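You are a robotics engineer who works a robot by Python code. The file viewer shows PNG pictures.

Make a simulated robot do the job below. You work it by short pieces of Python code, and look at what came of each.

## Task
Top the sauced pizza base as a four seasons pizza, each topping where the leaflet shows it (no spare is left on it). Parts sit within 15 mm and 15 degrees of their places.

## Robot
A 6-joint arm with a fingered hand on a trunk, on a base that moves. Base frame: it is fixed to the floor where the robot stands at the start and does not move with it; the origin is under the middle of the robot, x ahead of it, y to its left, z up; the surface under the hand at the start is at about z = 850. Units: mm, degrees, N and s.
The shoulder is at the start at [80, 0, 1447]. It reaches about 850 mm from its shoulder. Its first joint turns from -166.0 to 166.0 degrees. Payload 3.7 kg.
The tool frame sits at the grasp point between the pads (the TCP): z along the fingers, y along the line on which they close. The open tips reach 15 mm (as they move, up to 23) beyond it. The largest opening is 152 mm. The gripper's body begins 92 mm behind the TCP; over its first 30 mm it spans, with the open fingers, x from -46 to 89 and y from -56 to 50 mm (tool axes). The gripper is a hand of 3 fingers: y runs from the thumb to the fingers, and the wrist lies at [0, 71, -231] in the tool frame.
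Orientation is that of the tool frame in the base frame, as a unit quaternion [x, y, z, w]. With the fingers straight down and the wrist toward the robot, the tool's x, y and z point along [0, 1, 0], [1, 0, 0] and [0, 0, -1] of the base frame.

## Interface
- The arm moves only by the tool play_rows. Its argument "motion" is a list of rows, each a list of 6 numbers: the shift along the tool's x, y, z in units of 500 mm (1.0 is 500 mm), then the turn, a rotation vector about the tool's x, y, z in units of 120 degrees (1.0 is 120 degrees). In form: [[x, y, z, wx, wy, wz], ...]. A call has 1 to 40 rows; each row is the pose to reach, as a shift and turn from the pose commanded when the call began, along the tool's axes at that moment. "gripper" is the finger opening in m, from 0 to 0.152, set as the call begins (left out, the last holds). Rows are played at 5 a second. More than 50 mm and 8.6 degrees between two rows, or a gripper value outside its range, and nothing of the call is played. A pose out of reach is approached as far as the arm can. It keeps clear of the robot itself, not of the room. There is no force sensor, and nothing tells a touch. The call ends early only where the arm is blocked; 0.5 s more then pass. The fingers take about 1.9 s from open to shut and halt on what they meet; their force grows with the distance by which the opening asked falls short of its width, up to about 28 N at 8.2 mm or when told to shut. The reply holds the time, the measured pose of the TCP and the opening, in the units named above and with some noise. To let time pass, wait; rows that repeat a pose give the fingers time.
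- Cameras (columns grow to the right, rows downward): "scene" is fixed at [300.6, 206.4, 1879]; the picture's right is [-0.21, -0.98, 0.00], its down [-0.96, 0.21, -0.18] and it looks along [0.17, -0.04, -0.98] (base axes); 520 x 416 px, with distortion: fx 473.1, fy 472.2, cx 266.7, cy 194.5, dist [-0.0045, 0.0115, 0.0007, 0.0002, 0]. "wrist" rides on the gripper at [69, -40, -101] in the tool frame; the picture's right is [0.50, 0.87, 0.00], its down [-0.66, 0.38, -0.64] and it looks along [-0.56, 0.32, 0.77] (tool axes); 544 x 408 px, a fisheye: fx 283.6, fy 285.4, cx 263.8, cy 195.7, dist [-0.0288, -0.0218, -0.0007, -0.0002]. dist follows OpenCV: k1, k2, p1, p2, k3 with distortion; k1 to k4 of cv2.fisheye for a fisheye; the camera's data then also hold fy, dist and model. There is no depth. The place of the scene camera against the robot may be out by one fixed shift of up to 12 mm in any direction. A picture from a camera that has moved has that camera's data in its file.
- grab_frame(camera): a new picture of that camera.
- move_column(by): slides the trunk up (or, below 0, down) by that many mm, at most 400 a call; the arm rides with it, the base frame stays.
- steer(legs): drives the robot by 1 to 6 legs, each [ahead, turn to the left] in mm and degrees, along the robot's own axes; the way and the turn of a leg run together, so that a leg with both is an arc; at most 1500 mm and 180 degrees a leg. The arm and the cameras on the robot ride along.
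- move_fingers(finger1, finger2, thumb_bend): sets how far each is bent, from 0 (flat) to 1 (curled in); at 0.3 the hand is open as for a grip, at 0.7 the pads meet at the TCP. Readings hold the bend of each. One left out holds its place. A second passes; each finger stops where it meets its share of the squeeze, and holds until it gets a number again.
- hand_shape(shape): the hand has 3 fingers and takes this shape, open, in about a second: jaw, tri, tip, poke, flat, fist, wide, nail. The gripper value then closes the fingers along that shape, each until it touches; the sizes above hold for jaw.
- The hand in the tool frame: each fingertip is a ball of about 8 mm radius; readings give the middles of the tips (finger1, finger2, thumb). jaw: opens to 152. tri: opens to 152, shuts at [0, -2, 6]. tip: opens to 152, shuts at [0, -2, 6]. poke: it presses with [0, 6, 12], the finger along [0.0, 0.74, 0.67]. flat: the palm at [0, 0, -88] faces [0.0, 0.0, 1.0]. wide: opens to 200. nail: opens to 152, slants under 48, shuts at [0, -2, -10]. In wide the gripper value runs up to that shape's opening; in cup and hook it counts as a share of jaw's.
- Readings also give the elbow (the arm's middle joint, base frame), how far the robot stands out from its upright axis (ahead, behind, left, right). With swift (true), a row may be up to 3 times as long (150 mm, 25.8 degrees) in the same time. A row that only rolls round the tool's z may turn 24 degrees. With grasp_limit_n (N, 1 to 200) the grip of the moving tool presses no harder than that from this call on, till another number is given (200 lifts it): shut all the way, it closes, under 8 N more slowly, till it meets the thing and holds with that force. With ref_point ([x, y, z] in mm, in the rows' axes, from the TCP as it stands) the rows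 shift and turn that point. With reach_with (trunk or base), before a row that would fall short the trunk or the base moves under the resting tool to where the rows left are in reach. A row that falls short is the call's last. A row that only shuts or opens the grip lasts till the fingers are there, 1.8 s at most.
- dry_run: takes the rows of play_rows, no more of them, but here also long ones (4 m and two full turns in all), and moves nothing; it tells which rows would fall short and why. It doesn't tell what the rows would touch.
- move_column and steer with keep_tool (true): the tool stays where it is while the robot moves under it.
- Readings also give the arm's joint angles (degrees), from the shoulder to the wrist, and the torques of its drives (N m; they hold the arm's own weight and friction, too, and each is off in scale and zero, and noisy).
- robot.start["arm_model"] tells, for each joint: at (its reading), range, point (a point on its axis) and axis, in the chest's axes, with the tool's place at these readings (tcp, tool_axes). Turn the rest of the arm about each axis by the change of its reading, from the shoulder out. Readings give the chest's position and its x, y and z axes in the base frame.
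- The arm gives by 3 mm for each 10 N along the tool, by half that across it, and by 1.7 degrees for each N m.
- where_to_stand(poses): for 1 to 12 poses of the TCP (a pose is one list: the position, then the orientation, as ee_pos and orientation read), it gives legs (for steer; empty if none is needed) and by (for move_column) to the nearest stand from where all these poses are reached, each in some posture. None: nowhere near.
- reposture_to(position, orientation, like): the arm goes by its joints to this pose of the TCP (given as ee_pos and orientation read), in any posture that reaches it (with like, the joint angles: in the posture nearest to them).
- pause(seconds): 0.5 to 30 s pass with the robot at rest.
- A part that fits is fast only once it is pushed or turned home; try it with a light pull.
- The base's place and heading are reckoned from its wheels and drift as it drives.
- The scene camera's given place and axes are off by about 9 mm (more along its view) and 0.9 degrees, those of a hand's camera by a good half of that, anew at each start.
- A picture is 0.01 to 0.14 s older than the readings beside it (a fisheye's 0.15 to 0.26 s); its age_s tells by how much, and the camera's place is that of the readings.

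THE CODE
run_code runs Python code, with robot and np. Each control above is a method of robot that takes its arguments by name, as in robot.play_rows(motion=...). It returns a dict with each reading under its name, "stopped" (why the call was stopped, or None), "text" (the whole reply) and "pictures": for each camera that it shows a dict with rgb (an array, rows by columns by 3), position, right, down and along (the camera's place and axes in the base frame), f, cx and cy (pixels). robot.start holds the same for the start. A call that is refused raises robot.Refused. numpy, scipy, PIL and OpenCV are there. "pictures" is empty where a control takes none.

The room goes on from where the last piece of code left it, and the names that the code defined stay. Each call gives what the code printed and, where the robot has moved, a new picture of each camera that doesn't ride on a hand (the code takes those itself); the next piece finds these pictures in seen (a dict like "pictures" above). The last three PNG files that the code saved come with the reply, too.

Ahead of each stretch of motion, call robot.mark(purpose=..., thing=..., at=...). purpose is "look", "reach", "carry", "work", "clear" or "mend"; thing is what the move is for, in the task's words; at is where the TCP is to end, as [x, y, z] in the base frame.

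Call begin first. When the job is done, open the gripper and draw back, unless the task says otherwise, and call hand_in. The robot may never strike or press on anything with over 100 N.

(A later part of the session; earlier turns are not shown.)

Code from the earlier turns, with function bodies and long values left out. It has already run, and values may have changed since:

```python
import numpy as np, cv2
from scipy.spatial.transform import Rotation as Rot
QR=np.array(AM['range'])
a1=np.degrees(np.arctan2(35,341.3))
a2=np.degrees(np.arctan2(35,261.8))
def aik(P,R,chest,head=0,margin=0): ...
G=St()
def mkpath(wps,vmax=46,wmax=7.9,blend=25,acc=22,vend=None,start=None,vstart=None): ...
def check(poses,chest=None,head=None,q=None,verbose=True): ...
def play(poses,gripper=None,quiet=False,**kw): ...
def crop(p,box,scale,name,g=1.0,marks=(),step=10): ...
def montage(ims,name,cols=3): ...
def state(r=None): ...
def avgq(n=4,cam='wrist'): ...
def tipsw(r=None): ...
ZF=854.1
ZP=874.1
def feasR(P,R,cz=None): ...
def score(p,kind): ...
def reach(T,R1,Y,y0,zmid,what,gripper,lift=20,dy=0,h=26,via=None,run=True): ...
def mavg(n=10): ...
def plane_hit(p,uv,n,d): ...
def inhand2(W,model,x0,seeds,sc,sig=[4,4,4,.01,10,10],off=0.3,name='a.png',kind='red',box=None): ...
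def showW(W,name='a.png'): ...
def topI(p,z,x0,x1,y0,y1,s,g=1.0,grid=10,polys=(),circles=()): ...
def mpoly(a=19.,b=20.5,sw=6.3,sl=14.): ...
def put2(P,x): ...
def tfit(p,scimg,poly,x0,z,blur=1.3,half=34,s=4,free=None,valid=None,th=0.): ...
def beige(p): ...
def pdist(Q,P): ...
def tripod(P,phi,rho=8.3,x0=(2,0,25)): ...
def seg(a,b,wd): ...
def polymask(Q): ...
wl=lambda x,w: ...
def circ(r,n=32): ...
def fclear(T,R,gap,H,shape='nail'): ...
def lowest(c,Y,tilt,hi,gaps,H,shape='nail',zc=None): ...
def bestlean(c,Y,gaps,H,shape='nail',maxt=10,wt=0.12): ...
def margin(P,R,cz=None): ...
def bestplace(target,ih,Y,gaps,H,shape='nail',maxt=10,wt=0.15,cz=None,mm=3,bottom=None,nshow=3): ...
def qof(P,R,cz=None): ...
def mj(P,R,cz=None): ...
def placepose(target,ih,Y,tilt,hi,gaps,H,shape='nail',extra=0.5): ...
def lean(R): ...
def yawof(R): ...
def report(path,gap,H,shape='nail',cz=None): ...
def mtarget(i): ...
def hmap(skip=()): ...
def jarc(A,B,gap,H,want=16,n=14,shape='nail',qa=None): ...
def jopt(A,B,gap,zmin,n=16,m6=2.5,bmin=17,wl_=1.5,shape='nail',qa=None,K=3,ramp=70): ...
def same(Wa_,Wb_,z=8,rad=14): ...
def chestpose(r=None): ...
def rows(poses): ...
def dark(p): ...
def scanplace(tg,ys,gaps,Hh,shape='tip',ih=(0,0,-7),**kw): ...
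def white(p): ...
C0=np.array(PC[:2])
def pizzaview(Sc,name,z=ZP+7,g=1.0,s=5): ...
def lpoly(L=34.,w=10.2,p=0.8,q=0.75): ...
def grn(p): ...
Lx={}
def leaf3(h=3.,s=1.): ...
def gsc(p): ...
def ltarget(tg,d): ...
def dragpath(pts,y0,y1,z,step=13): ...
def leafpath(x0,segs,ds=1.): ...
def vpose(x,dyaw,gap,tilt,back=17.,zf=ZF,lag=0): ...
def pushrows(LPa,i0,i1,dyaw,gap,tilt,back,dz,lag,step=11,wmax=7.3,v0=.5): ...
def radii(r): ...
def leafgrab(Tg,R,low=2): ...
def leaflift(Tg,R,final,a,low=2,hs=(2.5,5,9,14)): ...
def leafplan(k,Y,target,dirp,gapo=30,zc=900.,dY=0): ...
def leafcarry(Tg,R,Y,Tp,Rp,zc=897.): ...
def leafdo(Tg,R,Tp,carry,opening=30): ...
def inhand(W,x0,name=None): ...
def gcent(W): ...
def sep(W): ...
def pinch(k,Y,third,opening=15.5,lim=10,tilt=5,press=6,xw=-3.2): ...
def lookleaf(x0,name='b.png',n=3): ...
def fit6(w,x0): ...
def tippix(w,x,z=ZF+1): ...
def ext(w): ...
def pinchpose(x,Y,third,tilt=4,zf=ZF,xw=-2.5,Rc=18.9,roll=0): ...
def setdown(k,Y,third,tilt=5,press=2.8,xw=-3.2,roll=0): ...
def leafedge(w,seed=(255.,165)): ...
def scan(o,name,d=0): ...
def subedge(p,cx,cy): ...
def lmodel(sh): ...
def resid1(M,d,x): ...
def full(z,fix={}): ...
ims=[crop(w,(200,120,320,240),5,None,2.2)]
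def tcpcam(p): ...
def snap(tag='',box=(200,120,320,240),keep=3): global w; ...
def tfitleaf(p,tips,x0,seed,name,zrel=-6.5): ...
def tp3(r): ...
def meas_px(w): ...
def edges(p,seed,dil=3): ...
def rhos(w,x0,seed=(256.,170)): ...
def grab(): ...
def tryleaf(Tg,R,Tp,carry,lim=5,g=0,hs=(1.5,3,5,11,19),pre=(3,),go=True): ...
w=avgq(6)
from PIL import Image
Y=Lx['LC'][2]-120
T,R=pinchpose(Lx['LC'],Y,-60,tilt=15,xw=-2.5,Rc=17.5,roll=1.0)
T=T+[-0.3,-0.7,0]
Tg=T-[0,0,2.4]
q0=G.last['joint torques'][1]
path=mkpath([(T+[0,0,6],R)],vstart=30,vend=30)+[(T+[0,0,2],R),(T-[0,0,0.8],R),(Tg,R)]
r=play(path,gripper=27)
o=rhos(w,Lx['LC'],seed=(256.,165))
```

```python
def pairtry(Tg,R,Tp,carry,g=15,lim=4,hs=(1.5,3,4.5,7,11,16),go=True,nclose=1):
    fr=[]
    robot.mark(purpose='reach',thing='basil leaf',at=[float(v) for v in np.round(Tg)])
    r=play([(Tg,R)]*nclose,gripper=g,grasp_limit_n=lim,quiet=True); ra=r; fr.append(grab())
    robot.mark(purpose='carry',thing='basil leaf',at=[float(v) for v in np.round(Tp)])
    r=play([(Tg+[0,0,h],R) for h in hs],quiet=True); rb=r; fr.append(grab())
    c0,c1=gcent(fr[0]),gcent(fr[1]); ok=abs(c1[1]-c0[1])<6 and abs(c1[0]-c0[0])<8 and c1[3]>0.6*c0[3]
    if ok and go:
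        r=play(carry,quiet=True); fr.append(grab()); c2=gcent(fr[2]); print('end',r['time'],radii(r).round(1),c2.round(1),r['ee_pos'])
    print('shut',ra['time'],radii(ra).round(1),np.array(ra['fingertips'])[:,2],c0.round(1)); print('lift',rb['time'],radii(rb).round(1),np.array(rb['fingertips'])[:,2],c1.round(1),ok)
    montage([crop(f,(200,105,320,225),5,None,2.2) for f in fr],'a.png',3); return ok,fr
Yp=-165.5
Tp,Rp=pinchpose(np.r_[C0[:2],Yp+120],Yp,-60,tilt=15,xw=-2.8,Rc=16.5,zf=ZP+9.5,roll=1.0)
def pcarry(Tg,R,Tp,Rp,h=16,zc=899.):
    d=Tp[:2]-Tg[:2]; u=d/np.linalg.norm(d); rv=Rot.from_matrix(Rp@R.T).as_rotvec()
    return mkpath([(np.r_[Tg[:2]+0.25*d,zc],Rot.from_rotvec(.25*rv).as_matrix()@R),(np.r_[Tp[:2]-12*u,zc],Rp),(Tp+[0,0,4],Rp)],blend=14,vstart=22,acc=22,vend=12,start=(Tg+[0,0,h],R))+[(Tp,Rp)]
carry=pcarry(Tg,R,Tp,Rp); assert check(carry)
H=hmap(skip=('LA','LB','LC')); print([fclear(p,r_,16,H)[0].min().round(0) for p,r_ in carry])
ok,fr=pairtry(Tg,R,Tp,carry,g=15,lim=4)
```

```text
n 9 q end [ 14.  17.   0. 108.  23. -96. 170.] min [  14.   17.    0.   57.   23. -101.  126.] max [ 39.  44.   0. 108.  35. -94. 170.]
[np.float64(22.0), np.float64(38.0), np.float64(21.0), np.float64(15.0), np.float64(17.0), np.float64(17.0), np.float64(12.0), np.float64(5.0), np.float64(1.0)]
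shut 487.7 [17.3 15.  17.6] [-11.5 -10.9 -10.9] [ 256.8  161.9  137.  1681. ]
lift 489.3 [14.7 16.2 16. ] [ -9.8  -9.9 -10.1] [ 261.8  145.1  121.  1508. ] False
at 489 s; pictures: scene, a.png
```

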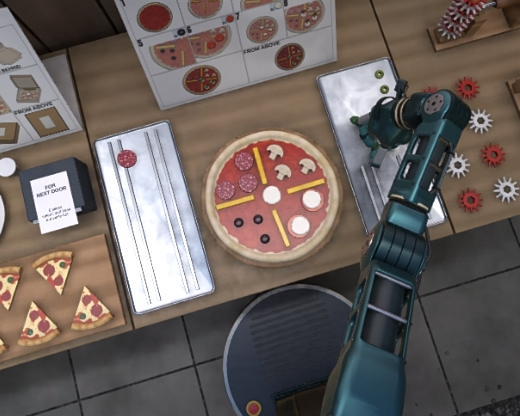

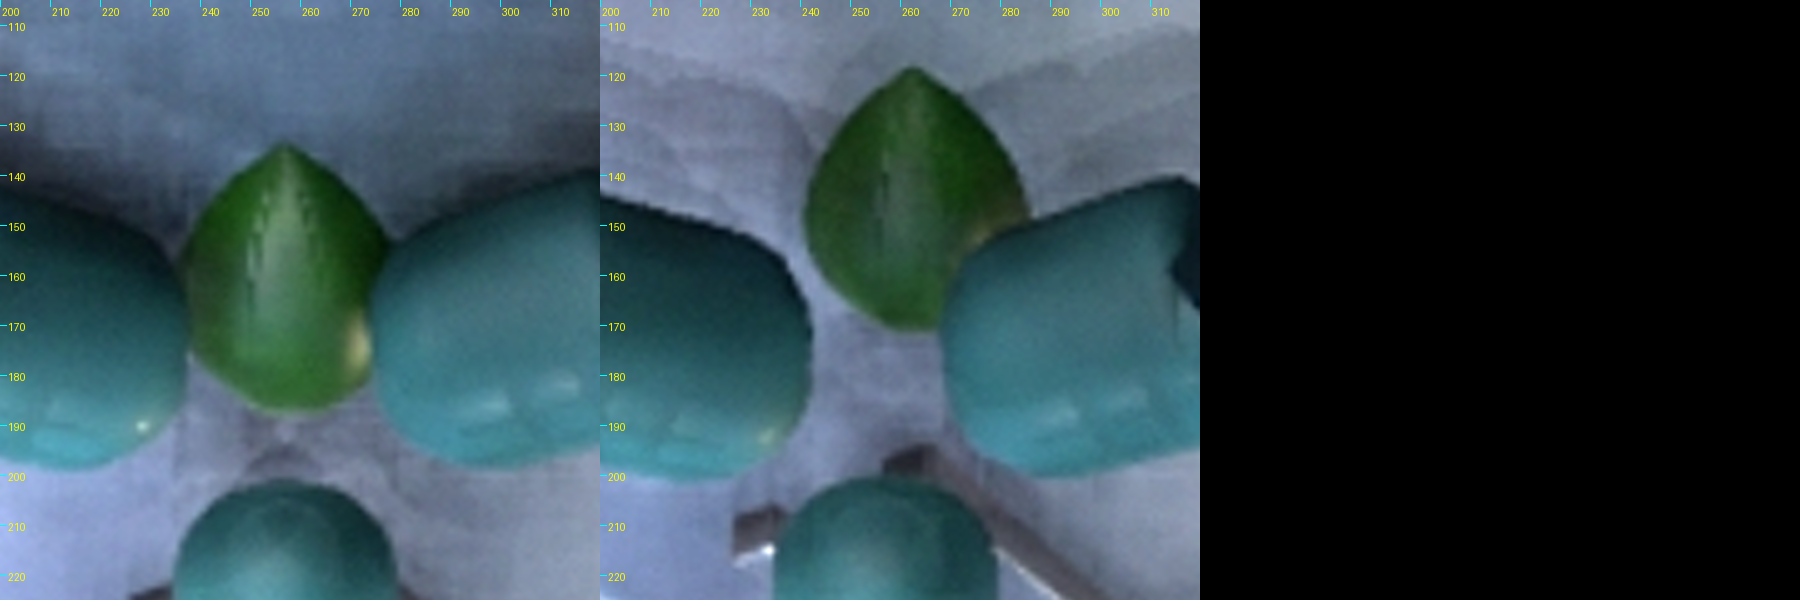

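```python
print(len(ims),[i.size for i in ims[-5:]])
sm=[i.resize((300,300)) for i in ims[-30:]]
montage(sm,'a.png',6)
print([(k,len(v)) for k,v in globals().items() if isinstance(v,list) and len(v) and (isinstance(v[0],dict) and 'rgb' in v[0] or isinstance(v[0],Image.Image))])
for l in G.log[-75:]:
    t=np.array(l[5]); print(round(l[0],1),l[1].round(1),'mz %.1f'%l[3][2],'tilt %.0f'%np.degrees(np.arccos(-l[2][2,2])),np.linalg.norm(t[:,:2],axis=1).round(1),t[:,2])
```

```text
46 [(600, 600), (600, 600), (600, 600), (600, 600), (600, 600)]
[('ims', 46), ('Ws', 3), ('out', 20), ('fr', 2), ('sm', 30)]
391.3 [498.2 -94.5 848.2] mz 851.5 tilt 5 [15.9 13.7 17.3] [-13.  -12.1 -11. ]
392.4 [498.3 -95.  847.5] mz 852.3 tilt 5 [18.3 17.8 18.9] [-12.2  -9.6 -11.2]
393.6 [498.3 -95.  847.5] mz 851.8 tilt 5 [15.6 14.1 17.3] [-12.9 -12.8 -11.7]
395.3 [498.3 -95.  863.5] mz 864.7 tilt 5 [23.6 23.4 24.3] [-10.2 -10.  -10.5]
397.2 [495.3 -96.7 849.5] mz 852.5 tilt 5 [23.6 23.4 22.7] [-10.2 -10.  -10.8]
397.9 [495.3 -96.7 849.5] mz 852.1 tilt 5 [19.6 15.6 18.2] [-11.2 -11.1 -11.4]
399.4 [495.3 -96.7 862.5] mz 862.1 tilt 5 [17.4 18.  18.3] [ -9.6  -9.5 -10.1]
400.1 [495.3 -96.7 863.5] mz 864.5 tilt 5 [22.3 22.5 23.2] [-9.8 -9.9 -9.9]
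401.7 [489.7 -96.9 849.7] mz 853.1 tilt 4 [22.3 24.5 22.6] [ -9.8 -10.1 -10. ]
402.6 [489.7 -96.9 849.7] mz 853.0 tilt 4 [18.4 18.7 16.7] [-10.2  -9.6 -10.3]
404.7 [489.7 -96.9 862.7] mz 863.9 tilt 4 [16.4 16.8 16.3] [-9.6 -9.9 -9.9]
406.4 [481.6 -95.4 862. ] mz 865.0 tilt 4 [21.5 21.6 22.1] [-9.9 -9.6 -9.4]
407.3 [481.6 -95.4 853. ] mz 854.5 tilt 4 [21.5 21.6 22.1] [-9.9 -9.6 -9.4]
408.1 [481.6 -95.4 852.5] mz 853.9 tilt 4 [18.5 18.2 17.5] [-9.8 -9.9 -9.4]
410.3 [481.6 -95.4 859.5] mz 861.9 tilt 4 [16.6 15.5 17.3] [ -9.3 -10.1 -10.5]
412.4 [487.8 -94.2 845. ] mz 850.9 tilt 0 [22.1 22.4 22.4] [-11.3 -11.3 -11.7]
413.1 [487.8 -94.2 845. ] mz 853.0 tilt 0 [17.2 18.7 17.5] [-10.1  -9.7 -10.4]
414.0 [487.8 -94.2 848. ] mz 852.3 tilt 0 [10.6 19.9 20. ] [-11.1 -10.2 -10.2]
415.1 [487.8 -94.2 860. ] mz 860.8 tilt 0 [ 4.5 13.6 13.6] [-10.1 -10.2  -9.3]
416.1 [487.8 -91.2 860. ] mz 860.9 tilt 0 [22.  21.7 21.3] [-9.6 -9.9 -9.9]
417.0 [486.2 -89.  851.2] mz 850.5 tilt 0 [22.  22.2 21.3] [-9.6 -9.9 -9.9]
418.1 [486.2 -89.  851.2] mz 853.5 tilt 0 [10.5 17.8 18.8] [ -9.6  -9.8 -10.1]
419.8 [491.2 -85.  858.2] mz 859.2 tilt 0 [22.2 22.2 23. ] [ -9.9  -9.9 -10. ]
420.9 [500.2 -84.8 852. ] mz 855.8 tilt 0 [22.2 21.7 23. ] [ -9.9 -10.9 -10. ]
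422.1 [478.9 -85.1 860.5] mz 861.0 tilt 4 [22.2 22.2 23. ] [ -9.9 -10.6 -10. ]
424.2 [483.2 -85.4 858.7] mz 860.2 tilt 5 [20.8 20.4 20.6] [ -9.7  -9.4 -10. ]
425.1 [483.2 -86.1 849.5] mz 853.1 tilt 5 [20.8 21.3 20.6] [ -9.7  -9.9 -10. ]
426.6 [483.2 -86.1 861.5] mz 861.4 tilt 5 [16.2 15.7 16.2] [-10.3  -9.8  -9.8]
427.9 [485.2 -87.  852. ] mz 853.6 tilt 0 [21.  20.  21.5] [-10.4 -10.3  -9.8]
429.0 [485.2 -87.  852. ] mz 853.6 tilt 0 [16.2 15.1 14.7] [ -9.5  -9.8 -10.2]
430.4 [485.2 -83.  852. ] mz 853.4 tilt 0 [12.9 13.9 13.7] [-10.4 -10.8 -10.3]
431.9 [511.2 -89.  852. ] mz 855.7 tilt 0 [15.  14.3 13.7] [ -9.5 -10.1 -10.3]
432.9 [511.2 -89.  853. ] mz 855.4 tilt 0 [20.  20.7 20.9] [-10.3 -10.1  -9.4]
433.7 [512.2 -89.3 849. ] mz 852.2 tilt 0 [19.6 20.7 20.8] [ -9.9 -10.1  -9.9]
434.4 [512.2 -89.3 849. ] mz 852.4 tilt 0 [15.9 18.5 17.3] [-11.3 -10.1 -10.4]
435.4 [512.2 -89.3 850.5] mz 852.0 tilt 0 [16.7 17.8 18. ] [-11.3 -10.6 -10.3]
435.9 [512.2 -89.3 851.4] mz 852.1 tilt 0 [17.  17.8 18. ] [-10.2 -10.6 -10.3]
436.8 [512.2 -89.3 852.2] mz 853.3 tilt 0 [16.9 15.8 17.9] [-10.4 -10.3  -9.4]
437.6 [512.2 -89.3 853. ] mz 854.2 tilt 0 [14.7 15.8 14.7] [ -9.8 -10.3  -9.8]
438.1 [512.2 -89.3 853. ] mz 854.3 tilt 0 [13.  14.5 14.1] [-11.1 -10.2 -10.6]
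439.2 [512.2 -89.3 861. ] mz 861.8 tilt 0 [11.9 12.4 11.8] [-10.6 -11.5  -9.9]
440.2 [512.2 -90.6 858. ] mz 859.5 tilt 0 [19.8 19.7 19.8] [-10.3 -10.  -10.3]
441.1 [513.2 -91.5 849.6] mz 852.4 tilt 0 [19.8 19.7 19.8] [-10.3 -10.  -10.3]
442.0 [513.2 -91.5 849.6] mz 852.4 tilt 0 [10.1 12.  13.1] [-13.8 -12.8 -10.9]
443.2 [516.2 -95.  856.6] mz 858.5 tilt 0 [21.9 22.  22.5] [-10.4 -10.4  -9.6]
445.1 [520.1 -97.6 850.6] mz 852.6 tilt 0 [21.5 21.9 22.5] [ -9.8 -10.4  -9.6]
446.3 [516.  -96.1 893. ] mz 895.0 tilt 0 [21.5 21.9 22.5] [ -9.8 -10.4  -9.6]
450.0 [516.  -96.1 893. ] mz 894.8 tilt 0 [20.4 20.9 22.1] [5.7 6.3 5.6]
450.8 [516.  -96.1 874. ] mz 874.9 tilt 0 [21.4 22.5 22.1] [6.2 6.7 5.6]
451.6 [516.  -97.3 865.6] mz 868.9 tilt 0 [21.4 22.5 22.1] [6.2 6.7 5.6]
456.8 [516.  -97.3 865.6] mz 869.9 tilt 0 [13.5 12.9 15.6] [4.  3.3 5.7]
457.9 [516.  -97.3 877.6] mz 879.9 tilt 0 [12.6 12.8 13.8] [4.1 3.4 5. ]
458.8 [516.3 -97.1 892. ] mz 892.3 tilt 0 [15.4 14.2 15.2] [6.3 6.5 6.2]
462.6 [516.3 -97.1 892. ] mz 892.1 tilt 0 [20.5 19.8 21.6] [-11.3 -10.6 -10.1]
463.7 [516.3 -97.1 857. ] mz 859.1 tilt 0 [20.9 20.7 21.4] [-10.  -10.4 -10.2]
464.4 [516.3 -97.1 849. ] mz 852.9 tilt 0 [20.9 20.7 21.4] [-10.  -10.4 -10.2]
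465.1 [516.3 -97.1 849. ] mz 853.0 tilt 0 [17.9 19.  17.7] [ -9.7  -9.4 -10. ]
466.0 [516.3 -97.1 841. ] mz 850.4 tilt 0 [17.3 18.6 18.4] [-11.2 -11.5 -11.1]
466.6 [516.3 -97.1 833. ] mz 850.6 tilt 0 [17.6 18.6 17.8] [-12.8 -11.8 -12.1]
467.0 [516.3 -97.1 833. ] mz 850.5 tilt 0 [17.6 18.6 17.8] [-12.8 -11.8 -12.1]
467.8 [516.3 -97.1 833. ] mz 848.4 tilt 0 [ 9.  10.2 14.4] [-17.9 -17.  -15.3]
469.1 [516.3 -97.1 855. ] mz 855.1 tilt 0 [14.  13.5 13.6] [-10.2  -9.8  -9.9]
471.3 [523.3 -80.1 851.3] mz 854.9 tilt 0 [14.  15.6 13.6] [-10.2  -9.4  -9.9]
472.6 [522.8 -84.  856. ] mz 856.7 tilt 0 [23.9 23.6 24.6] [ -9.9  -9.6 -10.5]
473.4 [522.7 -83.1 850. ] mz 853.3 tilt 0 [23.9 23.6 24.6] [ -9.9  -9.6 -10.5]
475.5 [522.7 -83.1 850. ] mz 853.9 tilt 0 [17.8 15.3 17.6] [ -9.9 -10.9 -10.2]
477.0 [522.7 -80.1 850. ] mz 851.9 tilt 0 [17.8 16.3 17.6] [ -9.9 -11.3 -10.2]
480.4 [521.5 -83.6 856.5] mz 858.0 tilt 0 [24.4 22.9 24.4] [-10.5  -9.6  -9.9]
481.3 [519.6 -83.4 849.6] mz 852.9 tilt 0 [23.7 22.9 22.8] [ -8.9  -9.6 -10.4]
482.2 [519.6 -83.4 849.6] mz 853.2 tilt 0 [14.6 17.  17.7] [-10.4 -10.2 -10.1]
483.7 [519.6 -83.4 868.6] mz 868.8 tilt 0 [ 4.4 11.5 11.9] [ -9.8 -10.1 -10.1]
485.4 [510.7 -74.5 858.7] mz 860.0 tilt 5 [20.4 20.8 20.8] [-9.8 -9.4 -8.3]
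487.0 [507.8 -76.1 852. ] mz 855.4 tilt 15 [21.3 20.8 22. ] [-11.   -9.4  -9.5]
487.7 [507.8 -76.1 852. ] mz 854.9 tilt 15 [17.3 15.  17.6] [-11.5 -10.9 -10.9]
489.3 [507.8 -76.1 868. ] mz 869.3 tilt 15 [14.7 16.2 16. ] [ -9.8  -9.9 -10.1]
at 489 s; pictures: a.png
```

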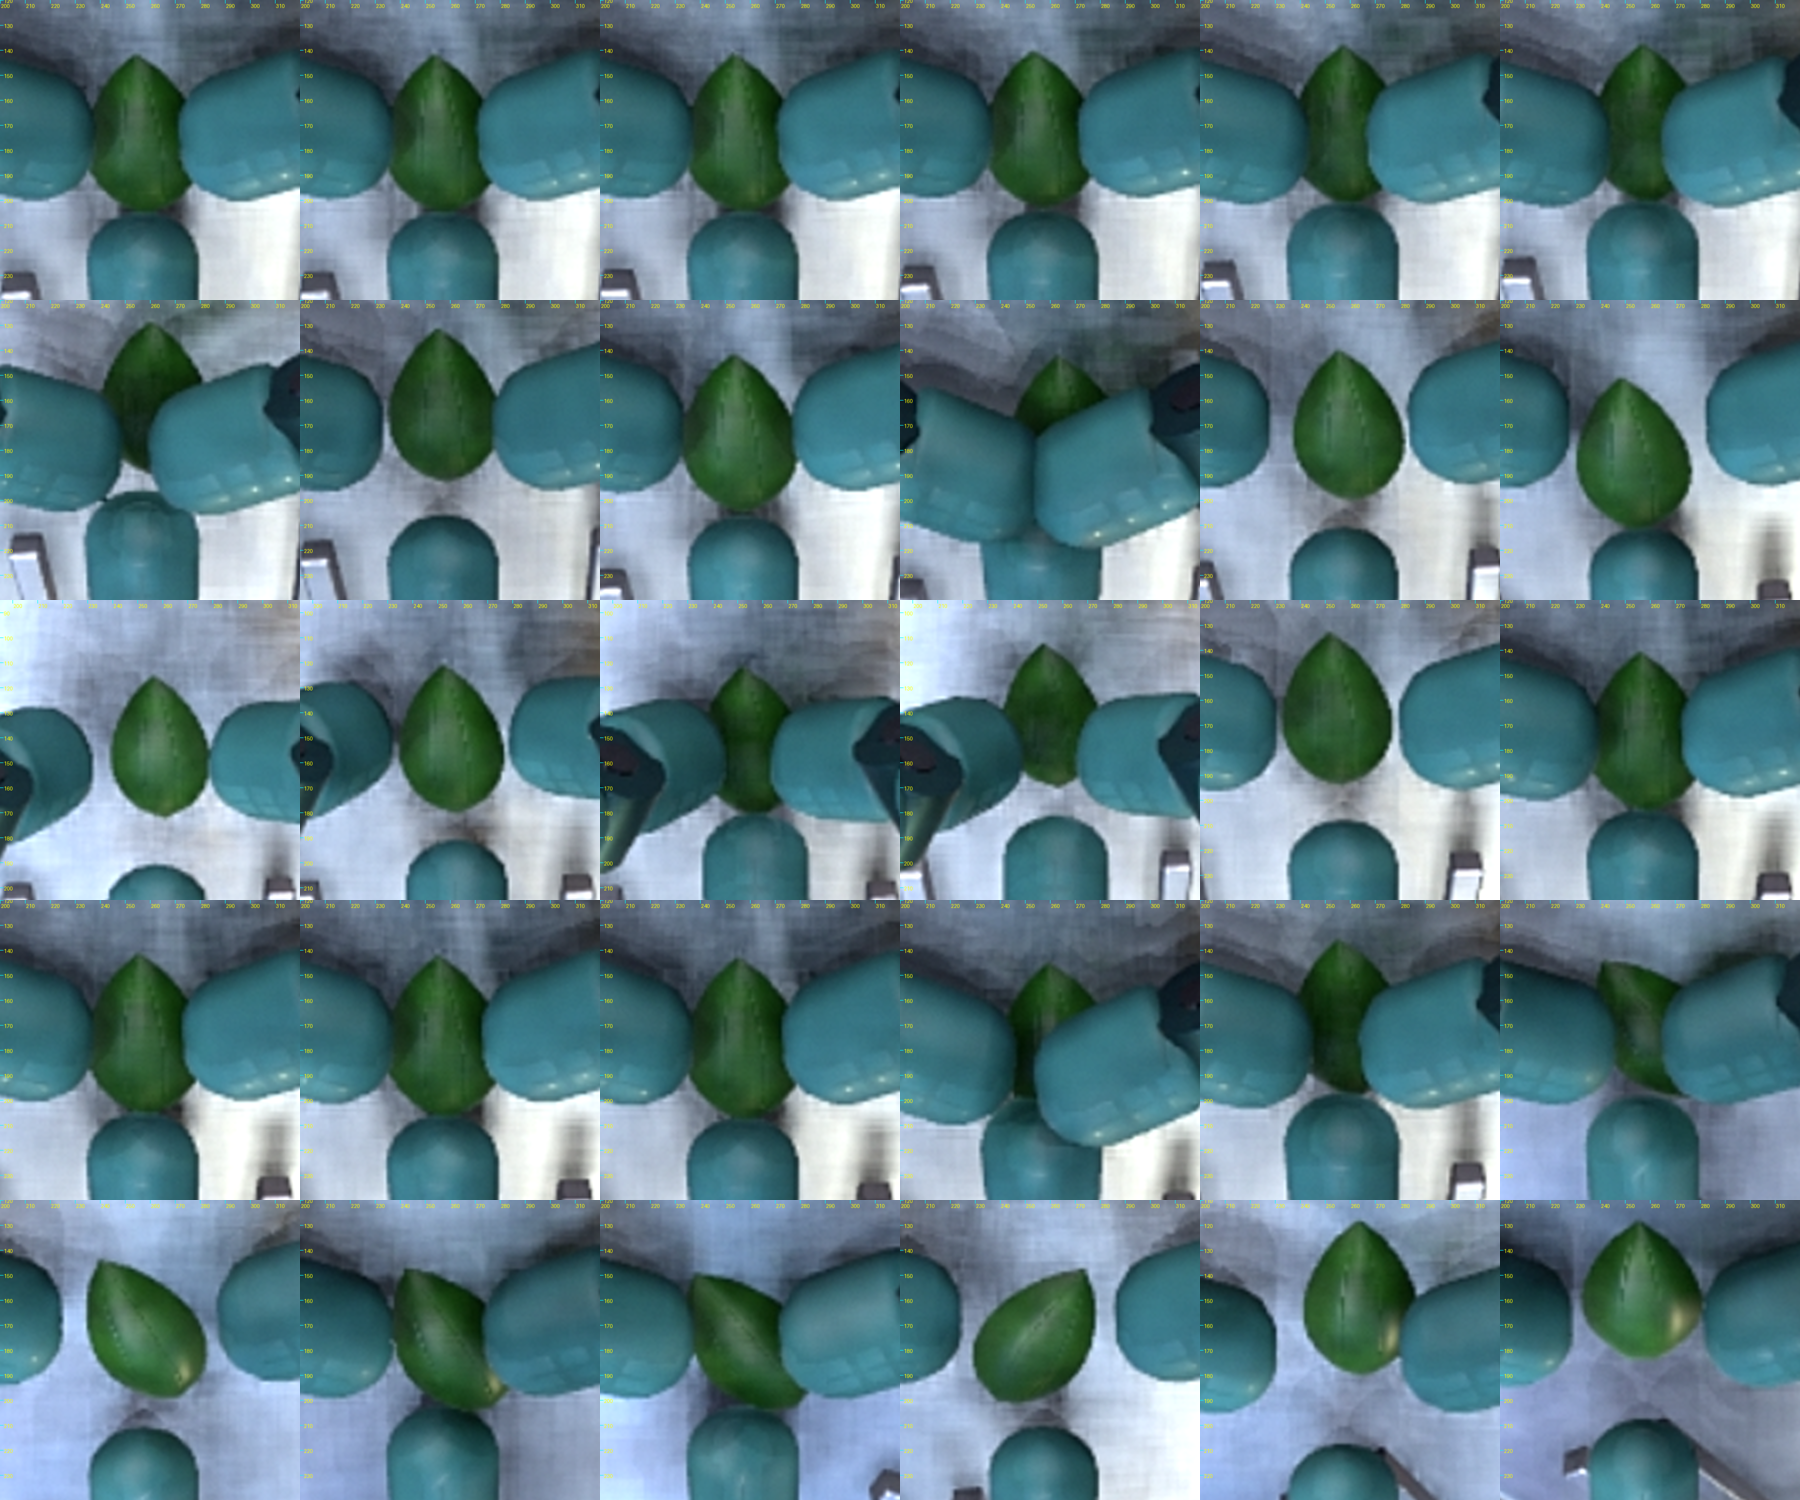

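```python
montage([i.resize((400,400)) for i in ims[:16]],'a.png',4)
for l in G.log[-135:-74]:
    t=np.array(l[5]); print(round(l[0],1),l[1].round(1),'mz %.1f'%l[3][2],'yaw %.0f'%yawof(l[2]),'tilt %.0f'%np.degrees(np.arccos(-l[2][2,2])),np.linalg.norm(t[:,:2],axis=1).round(1),t[:,2])
```

```text
285.3 [ 365.4 -124.3  854.4] mz 857.4 yaw 93 tilt 10 [10.3 11.  15.3] [-13.9 -11.9  -9.8]
286.6 [ 365.4 -124.3  877.4] mz 879.6 yaw 93 tilt 10 [ 7.8  7.9 10. ] [-8.9 -8.5 -8.6]
287.7 [ 365.4 -124.3  868.4] mz 870.0 yaw 93 tilt 10 [25.5 28.2 27.6] [-9.7 -9.3 -8.8]
289.9 [528.2 -94.  866. ] mz 866.5 yaw 89 tilt 0 [24.5 24.5 23.7] [ -9.9 -10.2  -9.6]
291.3 [530.5 -94.5 848.9] mz 851.4 yaw 89 tilt 0 [24.5 24.5 23.7] [ -9.9 -10.2  -9.6]
292.2 [530.5 -94.5 848.9] mz 852.8 yaw 89 tilt 0 [18.  15.8 17. ] [ -9.8 -10.5  -9.8]
293.8 [530.5 -94.5 875.9] mz 876.7 yaw 89 tilt 0 [17.5 13.5 17. ] [-10.9 -11.9  -9.8]
300.5 [378.9 119.7 889.7] mz 890.9 yaw -124 tilt 0 [6.8 8.2 8.1] [-9.8 -8.7 -8.7]
304.4 [ 365.3 -116.9  854.6] mz 857.3 yaw 155 tilt 0 [6.8 6.4 6.3] [ -9.8 -10.  -10.1]
305.8 [ 395.  -100.5  854.6] mz 855.8 yaw 161 tilt 0 [8.7 6.9 6.3] [ -9.4  -9.2 -10.1]
307.5 [ 392.5 -107.   853.8] mz 857.6 yaw 161 tilt 0 [8.7 6.9 6.3] [ -9.4  -9.2 -10.1]
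309.7 [458.  -97.  854.1] mz 855.9 yaw -161 tilt 0 [8.7 6.9 6.3] [ -9.4  -9.2 -10.1]
312.4 [374.5 -99.6 851.4] mz 855.5 yaw -130 tilt 0 [13.5 13.  12.4] [ -9.3 -10.7  -9.2]
313.3 [375.5 -99.  848.9] mz 855.2 yaw -130 tilt 0 [12.7 13.  12.4] [ -9.7 -10.7  -9.2]
316.4 [383.  -98.5 890.6] mz 891.7 yaw 155 tilt 16 [13.9 13.  13.7] [-10.1 -10.7  -9.8]
320.1 [383.  -98.5 898.6] mz 899.5 yaw 155 tilt 16 [29.1 29.4 31.4] [4.4 4.6 4.7]
321.7 [383.  -98.5 891.6] mz 891.9 yaw 155 tilt 16 [69.8 70.4 70. ] [5.8 5.7 6.3]
325.2 [382.  -98.  869.9] mz 870.7 yaw 155 tilt 16 [12.9 11.7 11.8] [6.4 5.7 7.6]
327.6 [ 433.2 -101.5  869.9] mz 871.9 yaw -175 tilt 16 [12.9 13.6 11.8] [6.4 6.3 7.6]
330.3 [523.2 -94.5 869.3] mz 872.3 yaw -175 tilt 16 [12.3 14.  11.8] [7.1 6.7 7.6]
332.6 [622.5   6.6 888.8] mz 888.4 yaw -174 tilt 16 [10.2  9.9 10.4] [5.3 6.3 6.3]
334.3 [626.1 -12.6 872. ] mz 874.7 yaw -174 tilt 16 [10.2  9.7 10.4] [5.3 6.  6.3]
336.4 [600.1 -57.7 871.2] mz 875.1 yaw -174 tilt 16 [10.2  9.7 10.4] [5.3 6.  6.3]
338.6 [523.9 -93.5 891.1] mz 891.3 yaw -137 tilt 0 [10.2 11.8 11.5] [5.3 7.5 6.7]
342.2 [524.6 -94.2 866.1] mz 867.0 yaw -137 tilt 0 [18.2 18.2 25.6] [-12.9 -13.3 -10.3]
342.8 [524.7 -93.9 858.1] mz 857.4 yaw -137 tilt 0 [23.8 23.2 24.2] [-10.   -9.8 -10.4]
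343.5 [524.7 -93.9 849. ] mz 851.9 yaw -137 tilt 0 [23.8 23.2 21.9] [-10.   -9.8 -10.3]
344.2 [524.7 -93.9 849. ] mz 852.2 yaw -137 tilt 0 [16.9 17.7 16.7] [-10.6  -9.7  -9.8]
345.5 [524.7 -93.9 863. ] mz 863.7 yaw -137 tilt 0 [ 5.2 15.8 14.5] [-10.1 -10.7 -10.5]
347.1 [528.3 -91.8 866.1] mz 865.8 yaw -117 tilt 0 [23.5 23.1 23.9] [-10.3  -9.8  -9.7]
348.1 [524.7 -90.8 849. ] mz 851.5 yaw -116 tilt 0 [23.5 23.1 22.7] [-10.3  -9.8 -10. ]
348.8 [524.7 -90.8 849. ] mz 851.9 yaw -116 tilt 0 [17.6 18.3 16.7] [ -9.8 -10.4 -10.6]
350.3 [524.7 -90.8 868. ] mz 867.1 yaw -116 tilt 0 [ 4.5 13.7 10.4] [ -9.8 -10.   -8. ]
351.0 [524.7 -89.3 864.1] mz 864.5 yaw -116 tilt 0 [22.8 21.8 22.6] [-10.4 -10.3 -10.3]
353.3 [514.4 -80.2 850.1] mz 853.5 yaw -131 tilt 5 [23.3 23.2 22.6] [-10.2  -9.7 -10.3]
354.0 [514.4 -80.2 850.1] mz 852.2 yaw -131 tilt 5 [17.8 16.  17.9] [-11.4 -10.6 -11.9]
355.6 [514.4 -80.2 863.1] mz 863.1 yaw -131 tilt 5 [16.  16.1 16. ] [-10.8  -9.9 -11.5]
358.0 [448.1 178.4 883.7] mz 886.0 yaw -168 tilt 5 [17.3 17.4 17.4] [-10.2 -10.   -9.6]
360.6 [519.5 -42.  855. ] mz 859.0 yaw -127 tilt 0 [8.4 6.9 7.6] [-9.3 -8.5 -9. ]
362.5 [530.5 -87.  854.7] mz 856.9 yaw -127 tilt 0 [8.4 6.9 7.6] [-9.3 -8.5 -9. ]
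363.3 [530.5 -87.  866.7] mz 867.3 yaw -127 tilt 0 [8.4 6.9 7.6] [-9.3 -8.5 -9. ]
364.4 [519.1 -83.3 864.7] mz 865.3 yaw -126 tilt 5 [22.7 23.4 23.3] [-10.1 -10.1 -10.1]
365.7 [517.4 -82.4 850.3] mz 853.2 yaw -127 tilt 5 [22.  23.4 23.1] [-11.2 -10.1 -11.1]
366.4 [517.4 -82.4 850.3] mz 851.7 yaw -127 tilt 5 [16.  17.3 17.2] [ -9.8 -10.4  -9.9]
367.2 [517.4 -82.4 852.4] mz 852.3 yaw -127 tilt 5 [11.7 13.9 16.4] [-13.5 -11.9  -9.6]
368.7 [517.4 -82.4 863.3] mz 865.0 yaw -127 tilt 5 [11.6 11.3 13.5] [-10.8 -11.3 -11. ]
369.9 [517.4 -82.4 867.3] mz 867.7 yaw -127 tilt 5 [22.9 23.2 24. ] [ -9.8 -10.5 -10.5]
371.4 [508.8 -86.5 846.7] mz 851.7 yaw -130 tilt 5 [23.5 24.2 23.8] [-10.7 -10.  -11.1]
372.1 [508.8 -86.5 846.7] mz 853.6 yaw -130 tilt 5 [16.7 17.4 17.1] [-10.1 -10.4  -9.7]
375.9 [508.8 -86.5 863.7] mz 864.3 yaw -130 tilt 5 [14.2 13.4 13.8] [ -9.8 -10.4 -10.7]
377.6 [506.8 -88.5 865.7] mz 866.7 yaw -130 tilt 5 [23.2 22.8 22.7] [-10.   -9.6 -10.1]
379.5 [497.7 -91.2 849.9] mz 852.2 yaw -115 tilt 5 [24.  24.4 23.8] [-9.8 -9.9 -9.9]
380.2 [497.7 -91.2 849.9] mz 851.2 yaw -115 tilt 5 [20.  18.3 20. ] [-12.  -11.3 -12. ]
381.0 [497.7 -91.2 849.9] mz 851.4 yaw -115 tilt 5 [16.  16.7 17.6] [-12.1 -12.8 -10.5]
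381.7 [497.7 -91.2 849.9] mz 851.6 yaw -115 tilt 5 [15.  13.4 16.5] [-13.4 -12.7 -10.4]
382.9 [497.7 -91.2 850.6] mz 852.3 yaw -115 tilt 5 [13.8 12.1 17.5] [-12.  -12.  -10.4]
385.0 [497.7 -91.2 862.9] mz 864.4 yaw -115 tilt 5 [15.1 15.3 16.1] [ -9.9 -10.3  -9.6]
387.0 [497.7 -94.2 862.9] mz 864.2 yaw -115 tilt 5 [22.6 22.3 22.6] [ -9.6  -9.2 -10.6]
389.7 [498.2 -94.5 848.2] mz 852.3 yaw -113 tilt 5 [21.  22.3 22.6] [-10.8  -9.2 -10.6]
390.6 [498.2 -94.5 848.2] mz 851.1 yaw -113 tilt 5 [16.8 15.4 19.3] [-12.7 -12.7 -11.9]
391.3 [498.2 -94.5 848.2] mz 851.5 yaw -113 tilt 5 [15.9 13.7 17.3] [-13.  -12.1 -11. ]
at 489 s; pictures: a.png
```

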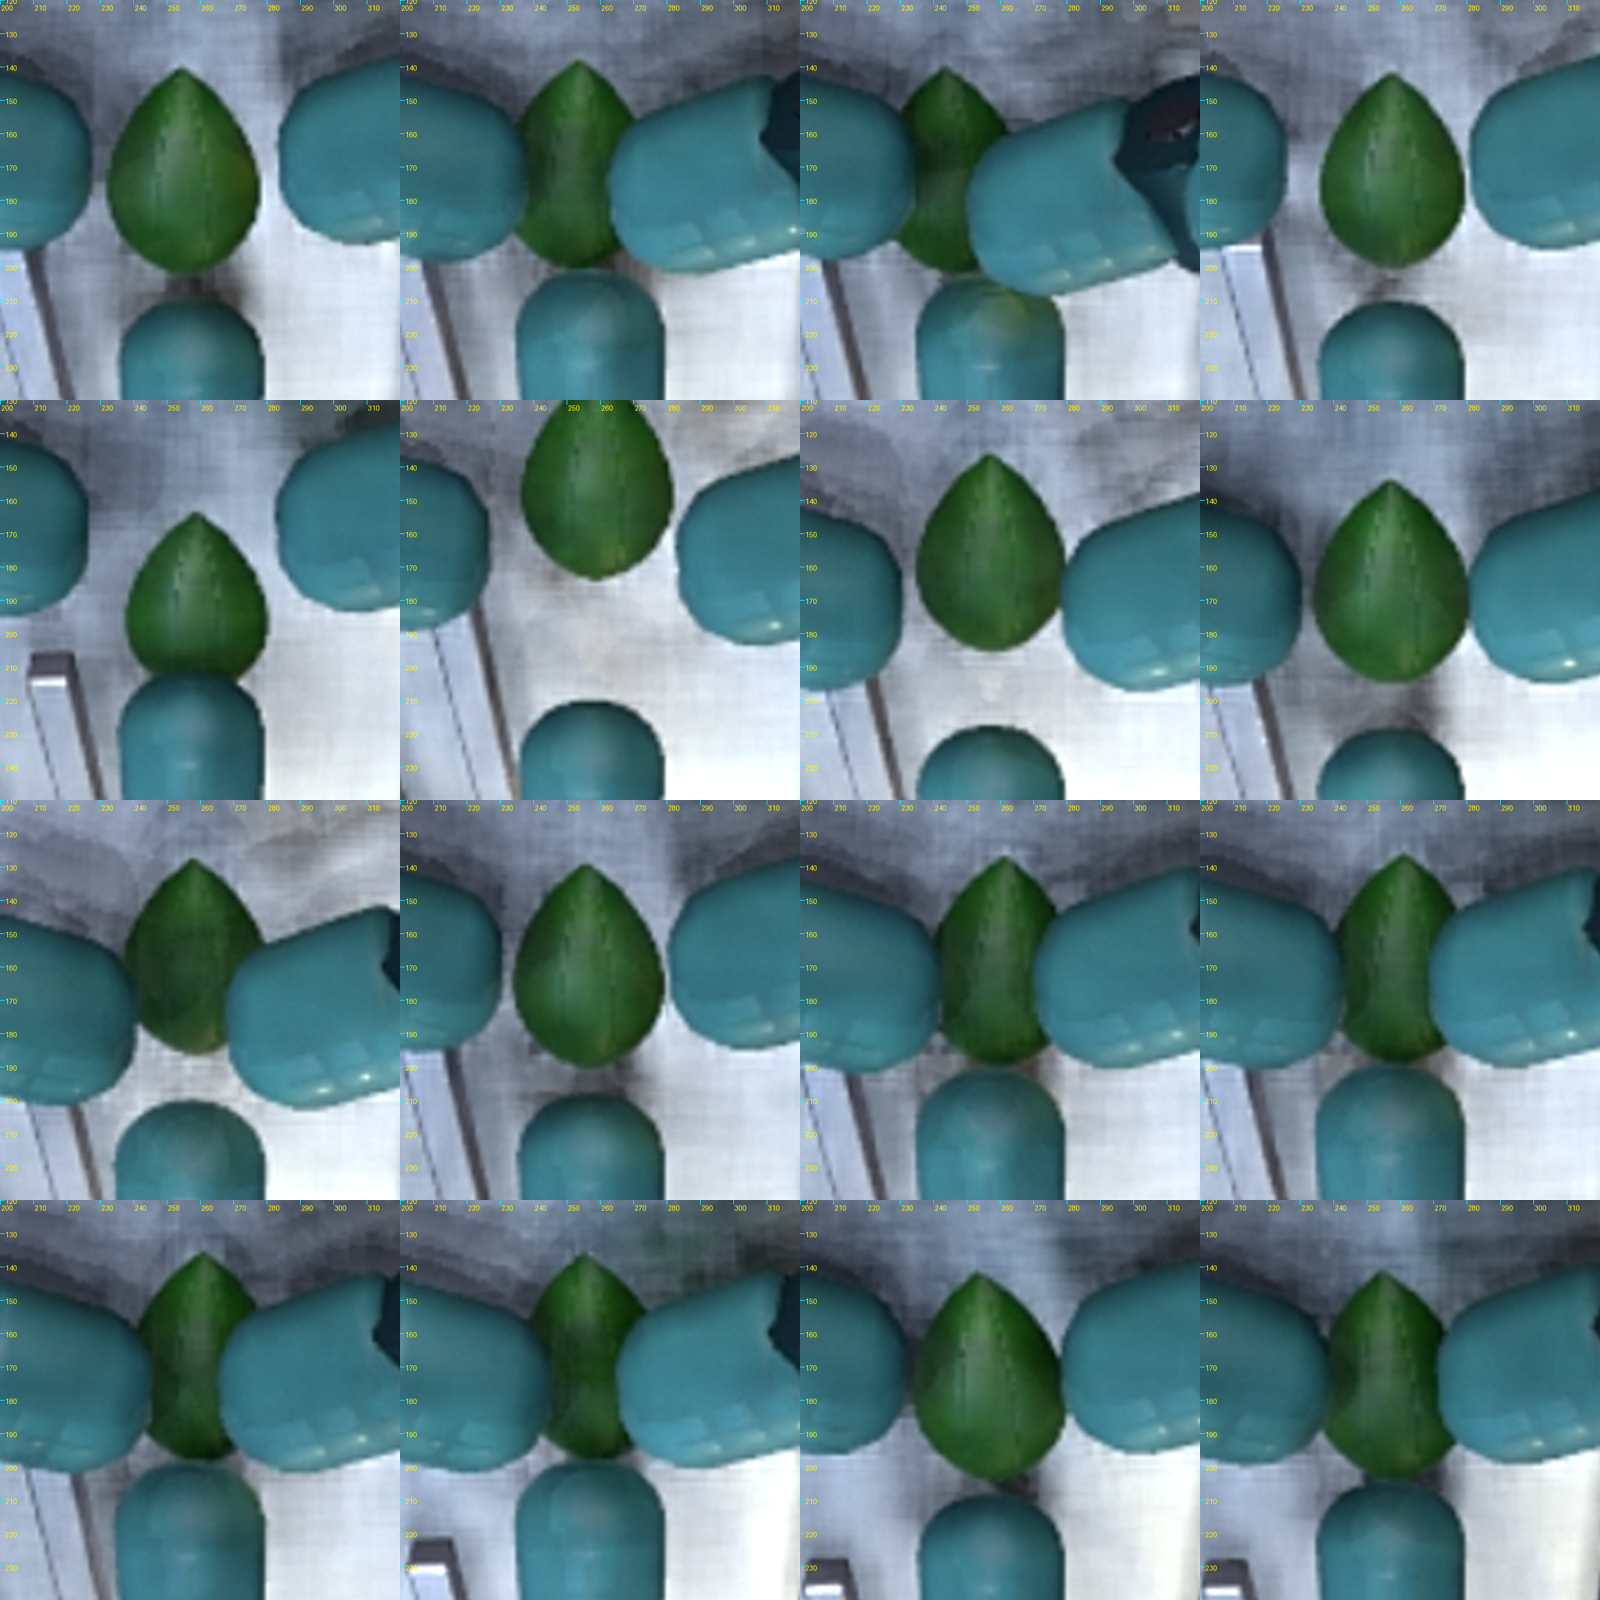

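```python
def win(xy,third,tilt,cz=None,z=ZF,m=1.5,ys=range(-230,171,2),chest=None):
    c,h=chestpose(); c=c.copy() if chest is None else np.array(chest,float)
    if cz: c[2]=cz
    ok=[]
    for Y_ in ys:
        T,R_=pinchpose(np.r_[xy,Y_+third+180],Y_,third,tilt=tilt,zf=z)
        o=[q for q in aik(T,R_,c,h,m) if q[5]<0 and q[3]-a1-a2>18]
        if o: ok.append(Y_)
    out=[]; 
    for y in ok:
        if out and y-out[-1][1]<=2: out[-1][1]=y
        else: out.append([y,y])
    return out
for nm,xy,th in [('left rim',(520,-22),-60),('left rim far',(575,-17),-60),('rib F',(465,-84),-60),('rib G',(465,-108),60),('rib G',(465,-108),180),('right rim',(530,-160),60),('right rim',(530,-160),180)]:
    for tilt in (5,15):
        print(nm,th,tilt,[win(xy,th,tilt,cz) for cz in (1280,1313,1360)])
for nm,xy,th in [('centre',C0[:2],-60),('t0',(428.5,85.5),60),('t1',(379.5,124),60),('t0',(428.5,85.5),180),('t1',(379.5,124),180)]:
    for tilt in (-5,5,15):
        print(nm,th,tilt,[win(xy,th,tilt,cz,ZP+14) for cz in (1313,1400,1470)])
print(QR)
```

```text
left rim -60 5 [[[-230, -210], [-190, -106], [50, 150], [170, 170]], [[-230, -210], [-192, -88], [34, 150], [168, 170]], [[-230, -210], [-194, -94], [38, 150], [166, 170]]]
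left rim -60 15 [[[-230, -210], [-190, -102], [46, 150], [170, 170]], [[-230, -212], [-192, -96], [34, 148], [168, 170]], [[-230, -212], [-194, -126], [0, 148], [166, 170]]]
left rim far -60 5 [[[-230, -208], [-188, -106], [56, 152]], [[-230, -208], [-190, -116], [66, 152], [170, 170]], [[-230, -208], [-192, -134], [84, 152], [168, 170]]]
left rim far -60 15 [[[-230, -208], [-190, -138], [18, 152], [170, 170]], [[-230, -210], [-192, -150], [30, 150], [168, 170]], [[-230, -210], [-194, -170], [50, 150], [166, 170]]]
rib F -60 5 [[[-230, -220], [-200, -124], [50, 140], [160, 170]], [[-230, -220], [-200, -112], [38, 140], [160, 170]], [[-230, -220], [-202, -78], [4, 140], [158, 170]]]
rib F -60 15 [[[-230, -220], [-198, -126], [42, 140], [162, 170]], [[-230, -220], [-200, -110], [32, 140], [160, 170]], [[-230, -222], [-204, -106], [10, 138], [156, 170]]]
rib G 60 5 [[[-230, -226], [-204, -110], [54, 134], [156, 170]], [[-230, -224], [-206, -96], [40, 136], [154, 170]], [[-230, -222], [-206, -86], [30, 138], [154, 170]]]
rib G 60 15 [[[-230, -226], [-206, -104], [54, 134], [154, 170]], [[-230, -224], [-204, -94], [28, 136], [156, 170]], [[-230, -222], [-204, -46], [60, 138], [156, 170]]]
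rib G 180 5 [[[-230, -224], [-204, -114], [46, 136], [156, 170]], [[-230, -222], [-204, -102], [34, 138], [156, 170]], [[-230, -222], [-206, -102], [34, 138], [154, 170]]]
rib G 180 15 [[[-230, -222], [-206, -114], [46, 138], [154, 170]], [[-230, -222], [-206, -104], [36, 138], [154, 170]], [[-230, -220], [-208, -118], [50, 140], [152, 170]]]
right rim 60 5 [[[-230, -224], [-206, -130], [72, 136], [154, 170]], [[-230, -224], [-206, -142], [84, 136], [154, 170]], [[-230, -222], [-206, -162], [104, 138], [154, 170]]]
right rim 60 15 [[[-230, -224], [-204, -96], [108, 136], [156, 170]], [[-230, -222], [-204, -108], [120, 138], [156, 170]], [[-218, -218], [-202, -130], [142, 142], [158, 170]]]
right rim 180 5 [[[-230, -224], [-206, -138], [70, 136], [154, 170]], [[-230, -222], [-206, -148], [80, 138], [154, 170]], [[-230, -222], [-208, -166], [98, 138], [152, 170]]]
right rim 180 15 [[[-230, -222], [-206, -140], [72, 138], [154, 170]], [[-230, -222], [-208, -148], [78, 138], [152, 170]], [[-230, -220], [-208, -160], [92, 140], [152, 170]]]
centre -60 -5 [[[-230, -190], [-168, -100], [104, 170]], [[-230, -186], [-168, -78], [78, 170]], [[-230, -184], [-170, -42], [-18, -16], [50, 170]]]
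centre -60 5 [[[-230, -188], [-166, -110], [98, 170]], [[-230, -188], [-170, -84], [72, 170]], [[-230, -188], [-172, -40], [30, 170]]]
centre -60 15 [[[-230, -188], [-164, -120], [90, 170]], [[-230, -190], [-170, -88], [62, 170]], [[-230, -192], [-176, -34], [26, 168]]]
t0 60 -5 [[[-230, -204], [-184, -120], [90, 156]], [[-230, -204], [-186, -96], [68, 156]], [[-230, -202], [-190, -52], [44, 158], [170, 170]]]
t0 60 5 [[[-230, -206], [-184, -114], [100, 154]], [[-230, -202], [-184, -88], [74, 158]], [[-230, -200], [-184, -56], [44, 160]]]
t0 60 15 [[[-230, -208], [-184, -106], [112, 152]], [[-230, -202], [-182, -78], [80, 158]], [[-230, -196], [-180, -48], [40, 164]]]
t1 60 -5 [[[-230, -200], [-180, -124], [100, 160]], [[-230, -200], [-184, -100], [80, 160]], [[-230, -198], [-186, -76], [60, 162]]]
t1 60 5 [[[-230, -200], [-178, -118], [114, 160]], [[-230, -196], [-180, -90], [86, 164]], [[-230, -194], [-180, -66], [62, 166]]]
t1 60 15 [[[-230, -204], [-180, -108], [128, 156]], [[-230, -196], [-176, -78], [96, 164]], [[-230, -192], [-174, -54], [66, 168]]]
t0 180 -5 [[[-230, -204], [-180, -118], [94, 156]], [[-230, -202], [-182, -90], [66, 158]], [[-230, -200], [-184, -62], [36, 160]]]
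t0 180 5 [[[-230, -202], [-182, -114], [88, 158]], [[-230, -200], [-184, -94], [70, 160]], [[-230, -200], [-186, -68], [44, 160]]]
t0 180 15 [[[-230, -202], [-184, -110], [86, 158]], [[-230, -198], [-186, -96], [72, 162]], [[-230, -198], [-188, -68], [44, 162]]]
t1 180 -5 [[[-230, -200], [-176, -122], [106, 160]], [[-230, -198], [-178, -92], [78, 162]], [[-230, -196], [-180, -68], [52, 164]]]
t1 180 5 [[[-230, -198], [-178, -116], [100, 162]], [[-230, -196], [-180, -96], [80, 164]], [[-230, -194], [-182, -76], [62, 166]]]
t1 180 15 [[[-230, -196], [-180, -112], [96, 164]], [[-230, -194], [-182, -98], [82, 166]], [[-230, -192], [-184, -84], [68, 168]]]
[[-164.  164.]
 [ -66.  124.]
 [   0.    0.]
 [   2.  147.]
 [-164.  164.]
 [-115.   55.]
 [-172.  172.]]
at 489 s; pictures: none, as the robot has not moved
```

```python
w=avgq(4); o=rhos(w,Lx['LC'],seed=(262.,145)); Lx['LC']=o
Y=o[2]-120
T,R=pinchpose(o,Y,-60,tilt=5,xw=-3.2,Rc=17.5,roll=0); T=T+[-0.3,-0.5,0]; Tg=T-[0,0,2.6]; print(T)
q0=G.last['joint torques'][1]
path=[(T+[0,0,14],Rot.from_rotvec(.5*Rot.from_matrix(R@G.R.T).as_rotvec()).as_matrix()@G.R),(T+[0,0,10],R),(T+[0,0,6],R),(T+[0,0,2],R),(T-[0,0,0.8],R),(Tg,R)]; assert check(path)
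robot.mark(purpose='reach',thing='basil leaf',at=[float(v) for v in np.round(T)])
r=play(path,gripper=28,grasp_limit_n=200); state(); print(tipsw().round(1),q0,r['joint torques'][1])
snap('down',keep=1); o=rhos(w,Lx['LC'],seed=(256.,165))
```

```text
leaf [511.8 -82.3 -29.5] rho [1.1 2.8 7.2] fingers in leaf frame [[3.1, -10.4], [-19.3, 2.5], [3.9, 16.5]]
[500.37715318 -76.51391174 852.60066577]
n 6 q end [ 41.  37.   0.  66.  36. -89. 119.] min [ 41.  37.   0.  60.  36. -92. 119.] max [ 41.  41.   0.  68.  36. -89. 121.]
t 491.0 pos [500.2 -77.6 854.4] err [-0.2 -1.1  4.4] [ 0.19  0.08 -0.3 ] gap 28.7 stopped None
tips [[19.0, 11.7, -10.4], [-19.3, 10.9, -12.5], [-0.3, -21.7, -9.4]] bend [0.69, 0.7, 0.54] tq [-1.04, 13.14, 3.13, 3.66, 0.57, 0.24, -0.23] gap 28.7
[[ 500.4 -100.4  863.8]
 [ 482.1  -67.   868.8]
 [ 519.5  -66.8  862.9]] 17.87 13.14
down t 491.0 tcp [500.3 -75.1 854.7] cmdz 850.0 rad [22.3 22.2 21.7] tz [-10.4 -12.5  -9.4] J2 13.14
leaf [516.6 -82.2 -28.9] rho [11.5 21.7  7.3] fingers in leaf frame [[-6.5, -21.4], [-38.7, -1.2], [-6.1, 17.2]]
at 491 s; pictures: scene, a.png
```

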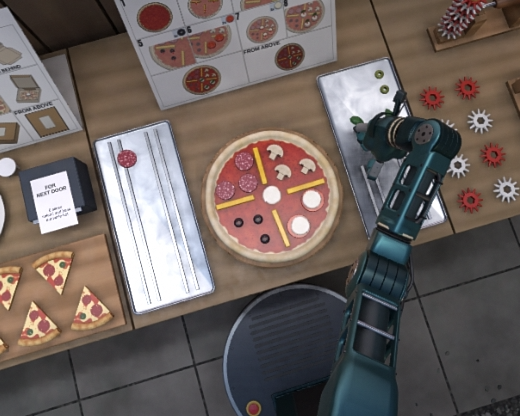

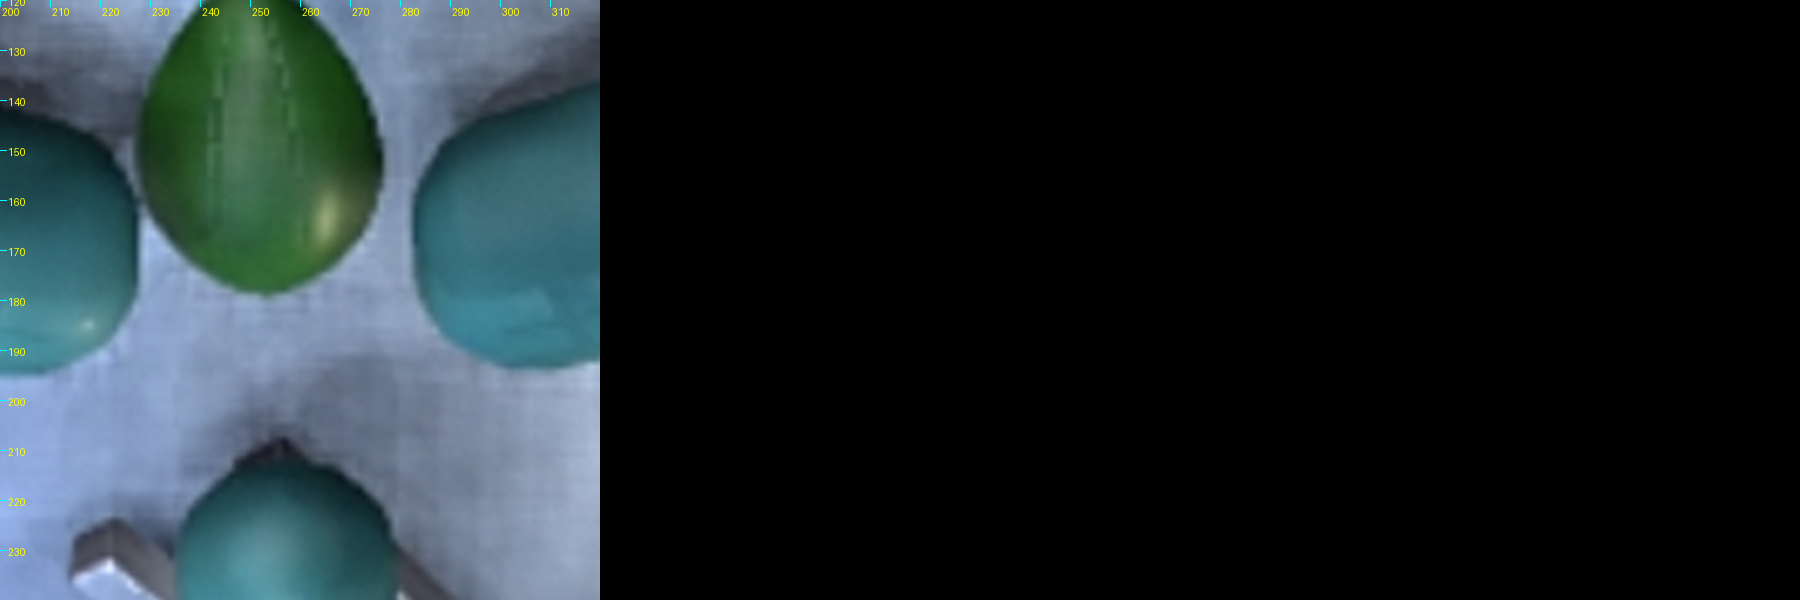

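```python
Lx['LC']=o.copy()
Y=o[2]-120+8
T,R=pinchpose(np.r_[o[:2],o[2]+8],Y,-60,tilt=6,xw=-3.4,Rc=17.5,roll=0); T=T+[0,-0.3,0]; Tg=T-[0,0,2.6]; print(T)
H=hmap(skip=('LA','LB','LC')); print(fclear(T,R,27,H)[0].round(1),fclear(T,R,18,H)[0].round(1))
mid=lambda a:Rot.from_rotvec(a*Rot.from_matrix(R@G.R.T).as_rotvec()).as_matrix()@G.R
path=[(np.r_[G.P[:2]+.3*(T-G.P)[:2],T[2]+4],mid(.3)),(np.r_[G.P[:2]+.8*(T-G.P)[:2],T[2]+4],mid(.8)),(T+[0,0,2],R),(T-[0,0,0.8],R),(Tg,R)]; assert check(path)
robot.mark(purpose='reach',thing='basil leaf',at=[float(v) for v in np.round(T)])
r=play(path); state(); print(tipsw().round(1),r['joint torques'][1])
snap('down',keep=1); o=rhos(w,Lx['LC'],seed=(256.,165))
```

```text
[504.34458421 -77.85631449 852.7694051 ]
[-0.8 -1.8 -0.8] [-0.6 -0.3 -0.5]
n 5 q end [ 41.  41.   0.  58.  37. -92. 111.] min [ 41.  38.   0.  58.  36. -92. 111.] max [ 41.  41.   0.  64.  37. -91. 117.]
t 492.4 pos [505.4 -79.  855.7] err [ 1.1 -1.1  5.5] [-0.06  0.13 -0.36] gap 28.3 stopped None
tips [[19.0, 11.7, -10.4], [-18.7, 10.5, -10.8], [-0.3, -21.7, -9.4]] bend [0.69, 0.69, 0.54] tq [-0.38, 14.34, 3.01, 4.42, 0.42, 0.07, -0.21] gap 28.3
[[ 509.2 -101.5  865. ]
 [ 486.7  -71.4  868.7]
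 [ 523.   -65.5  863.9]] 14.34
down t 492.4 tcp [506.7 -77.6 855. ] cmdz 850.2 rad [22.3 21.4 21.7] tz [-10.4 -10.8  -9.4] J2 14.34
leaf [518.5 -84.1 -28.3] rho [ 7.9 16.7 10.2] fingers in leaf frame [[0.5, -17.9], [-33.6, -2.2], [-4.5, 20.3]]
at 492 s; pictures: scene, a.png
```

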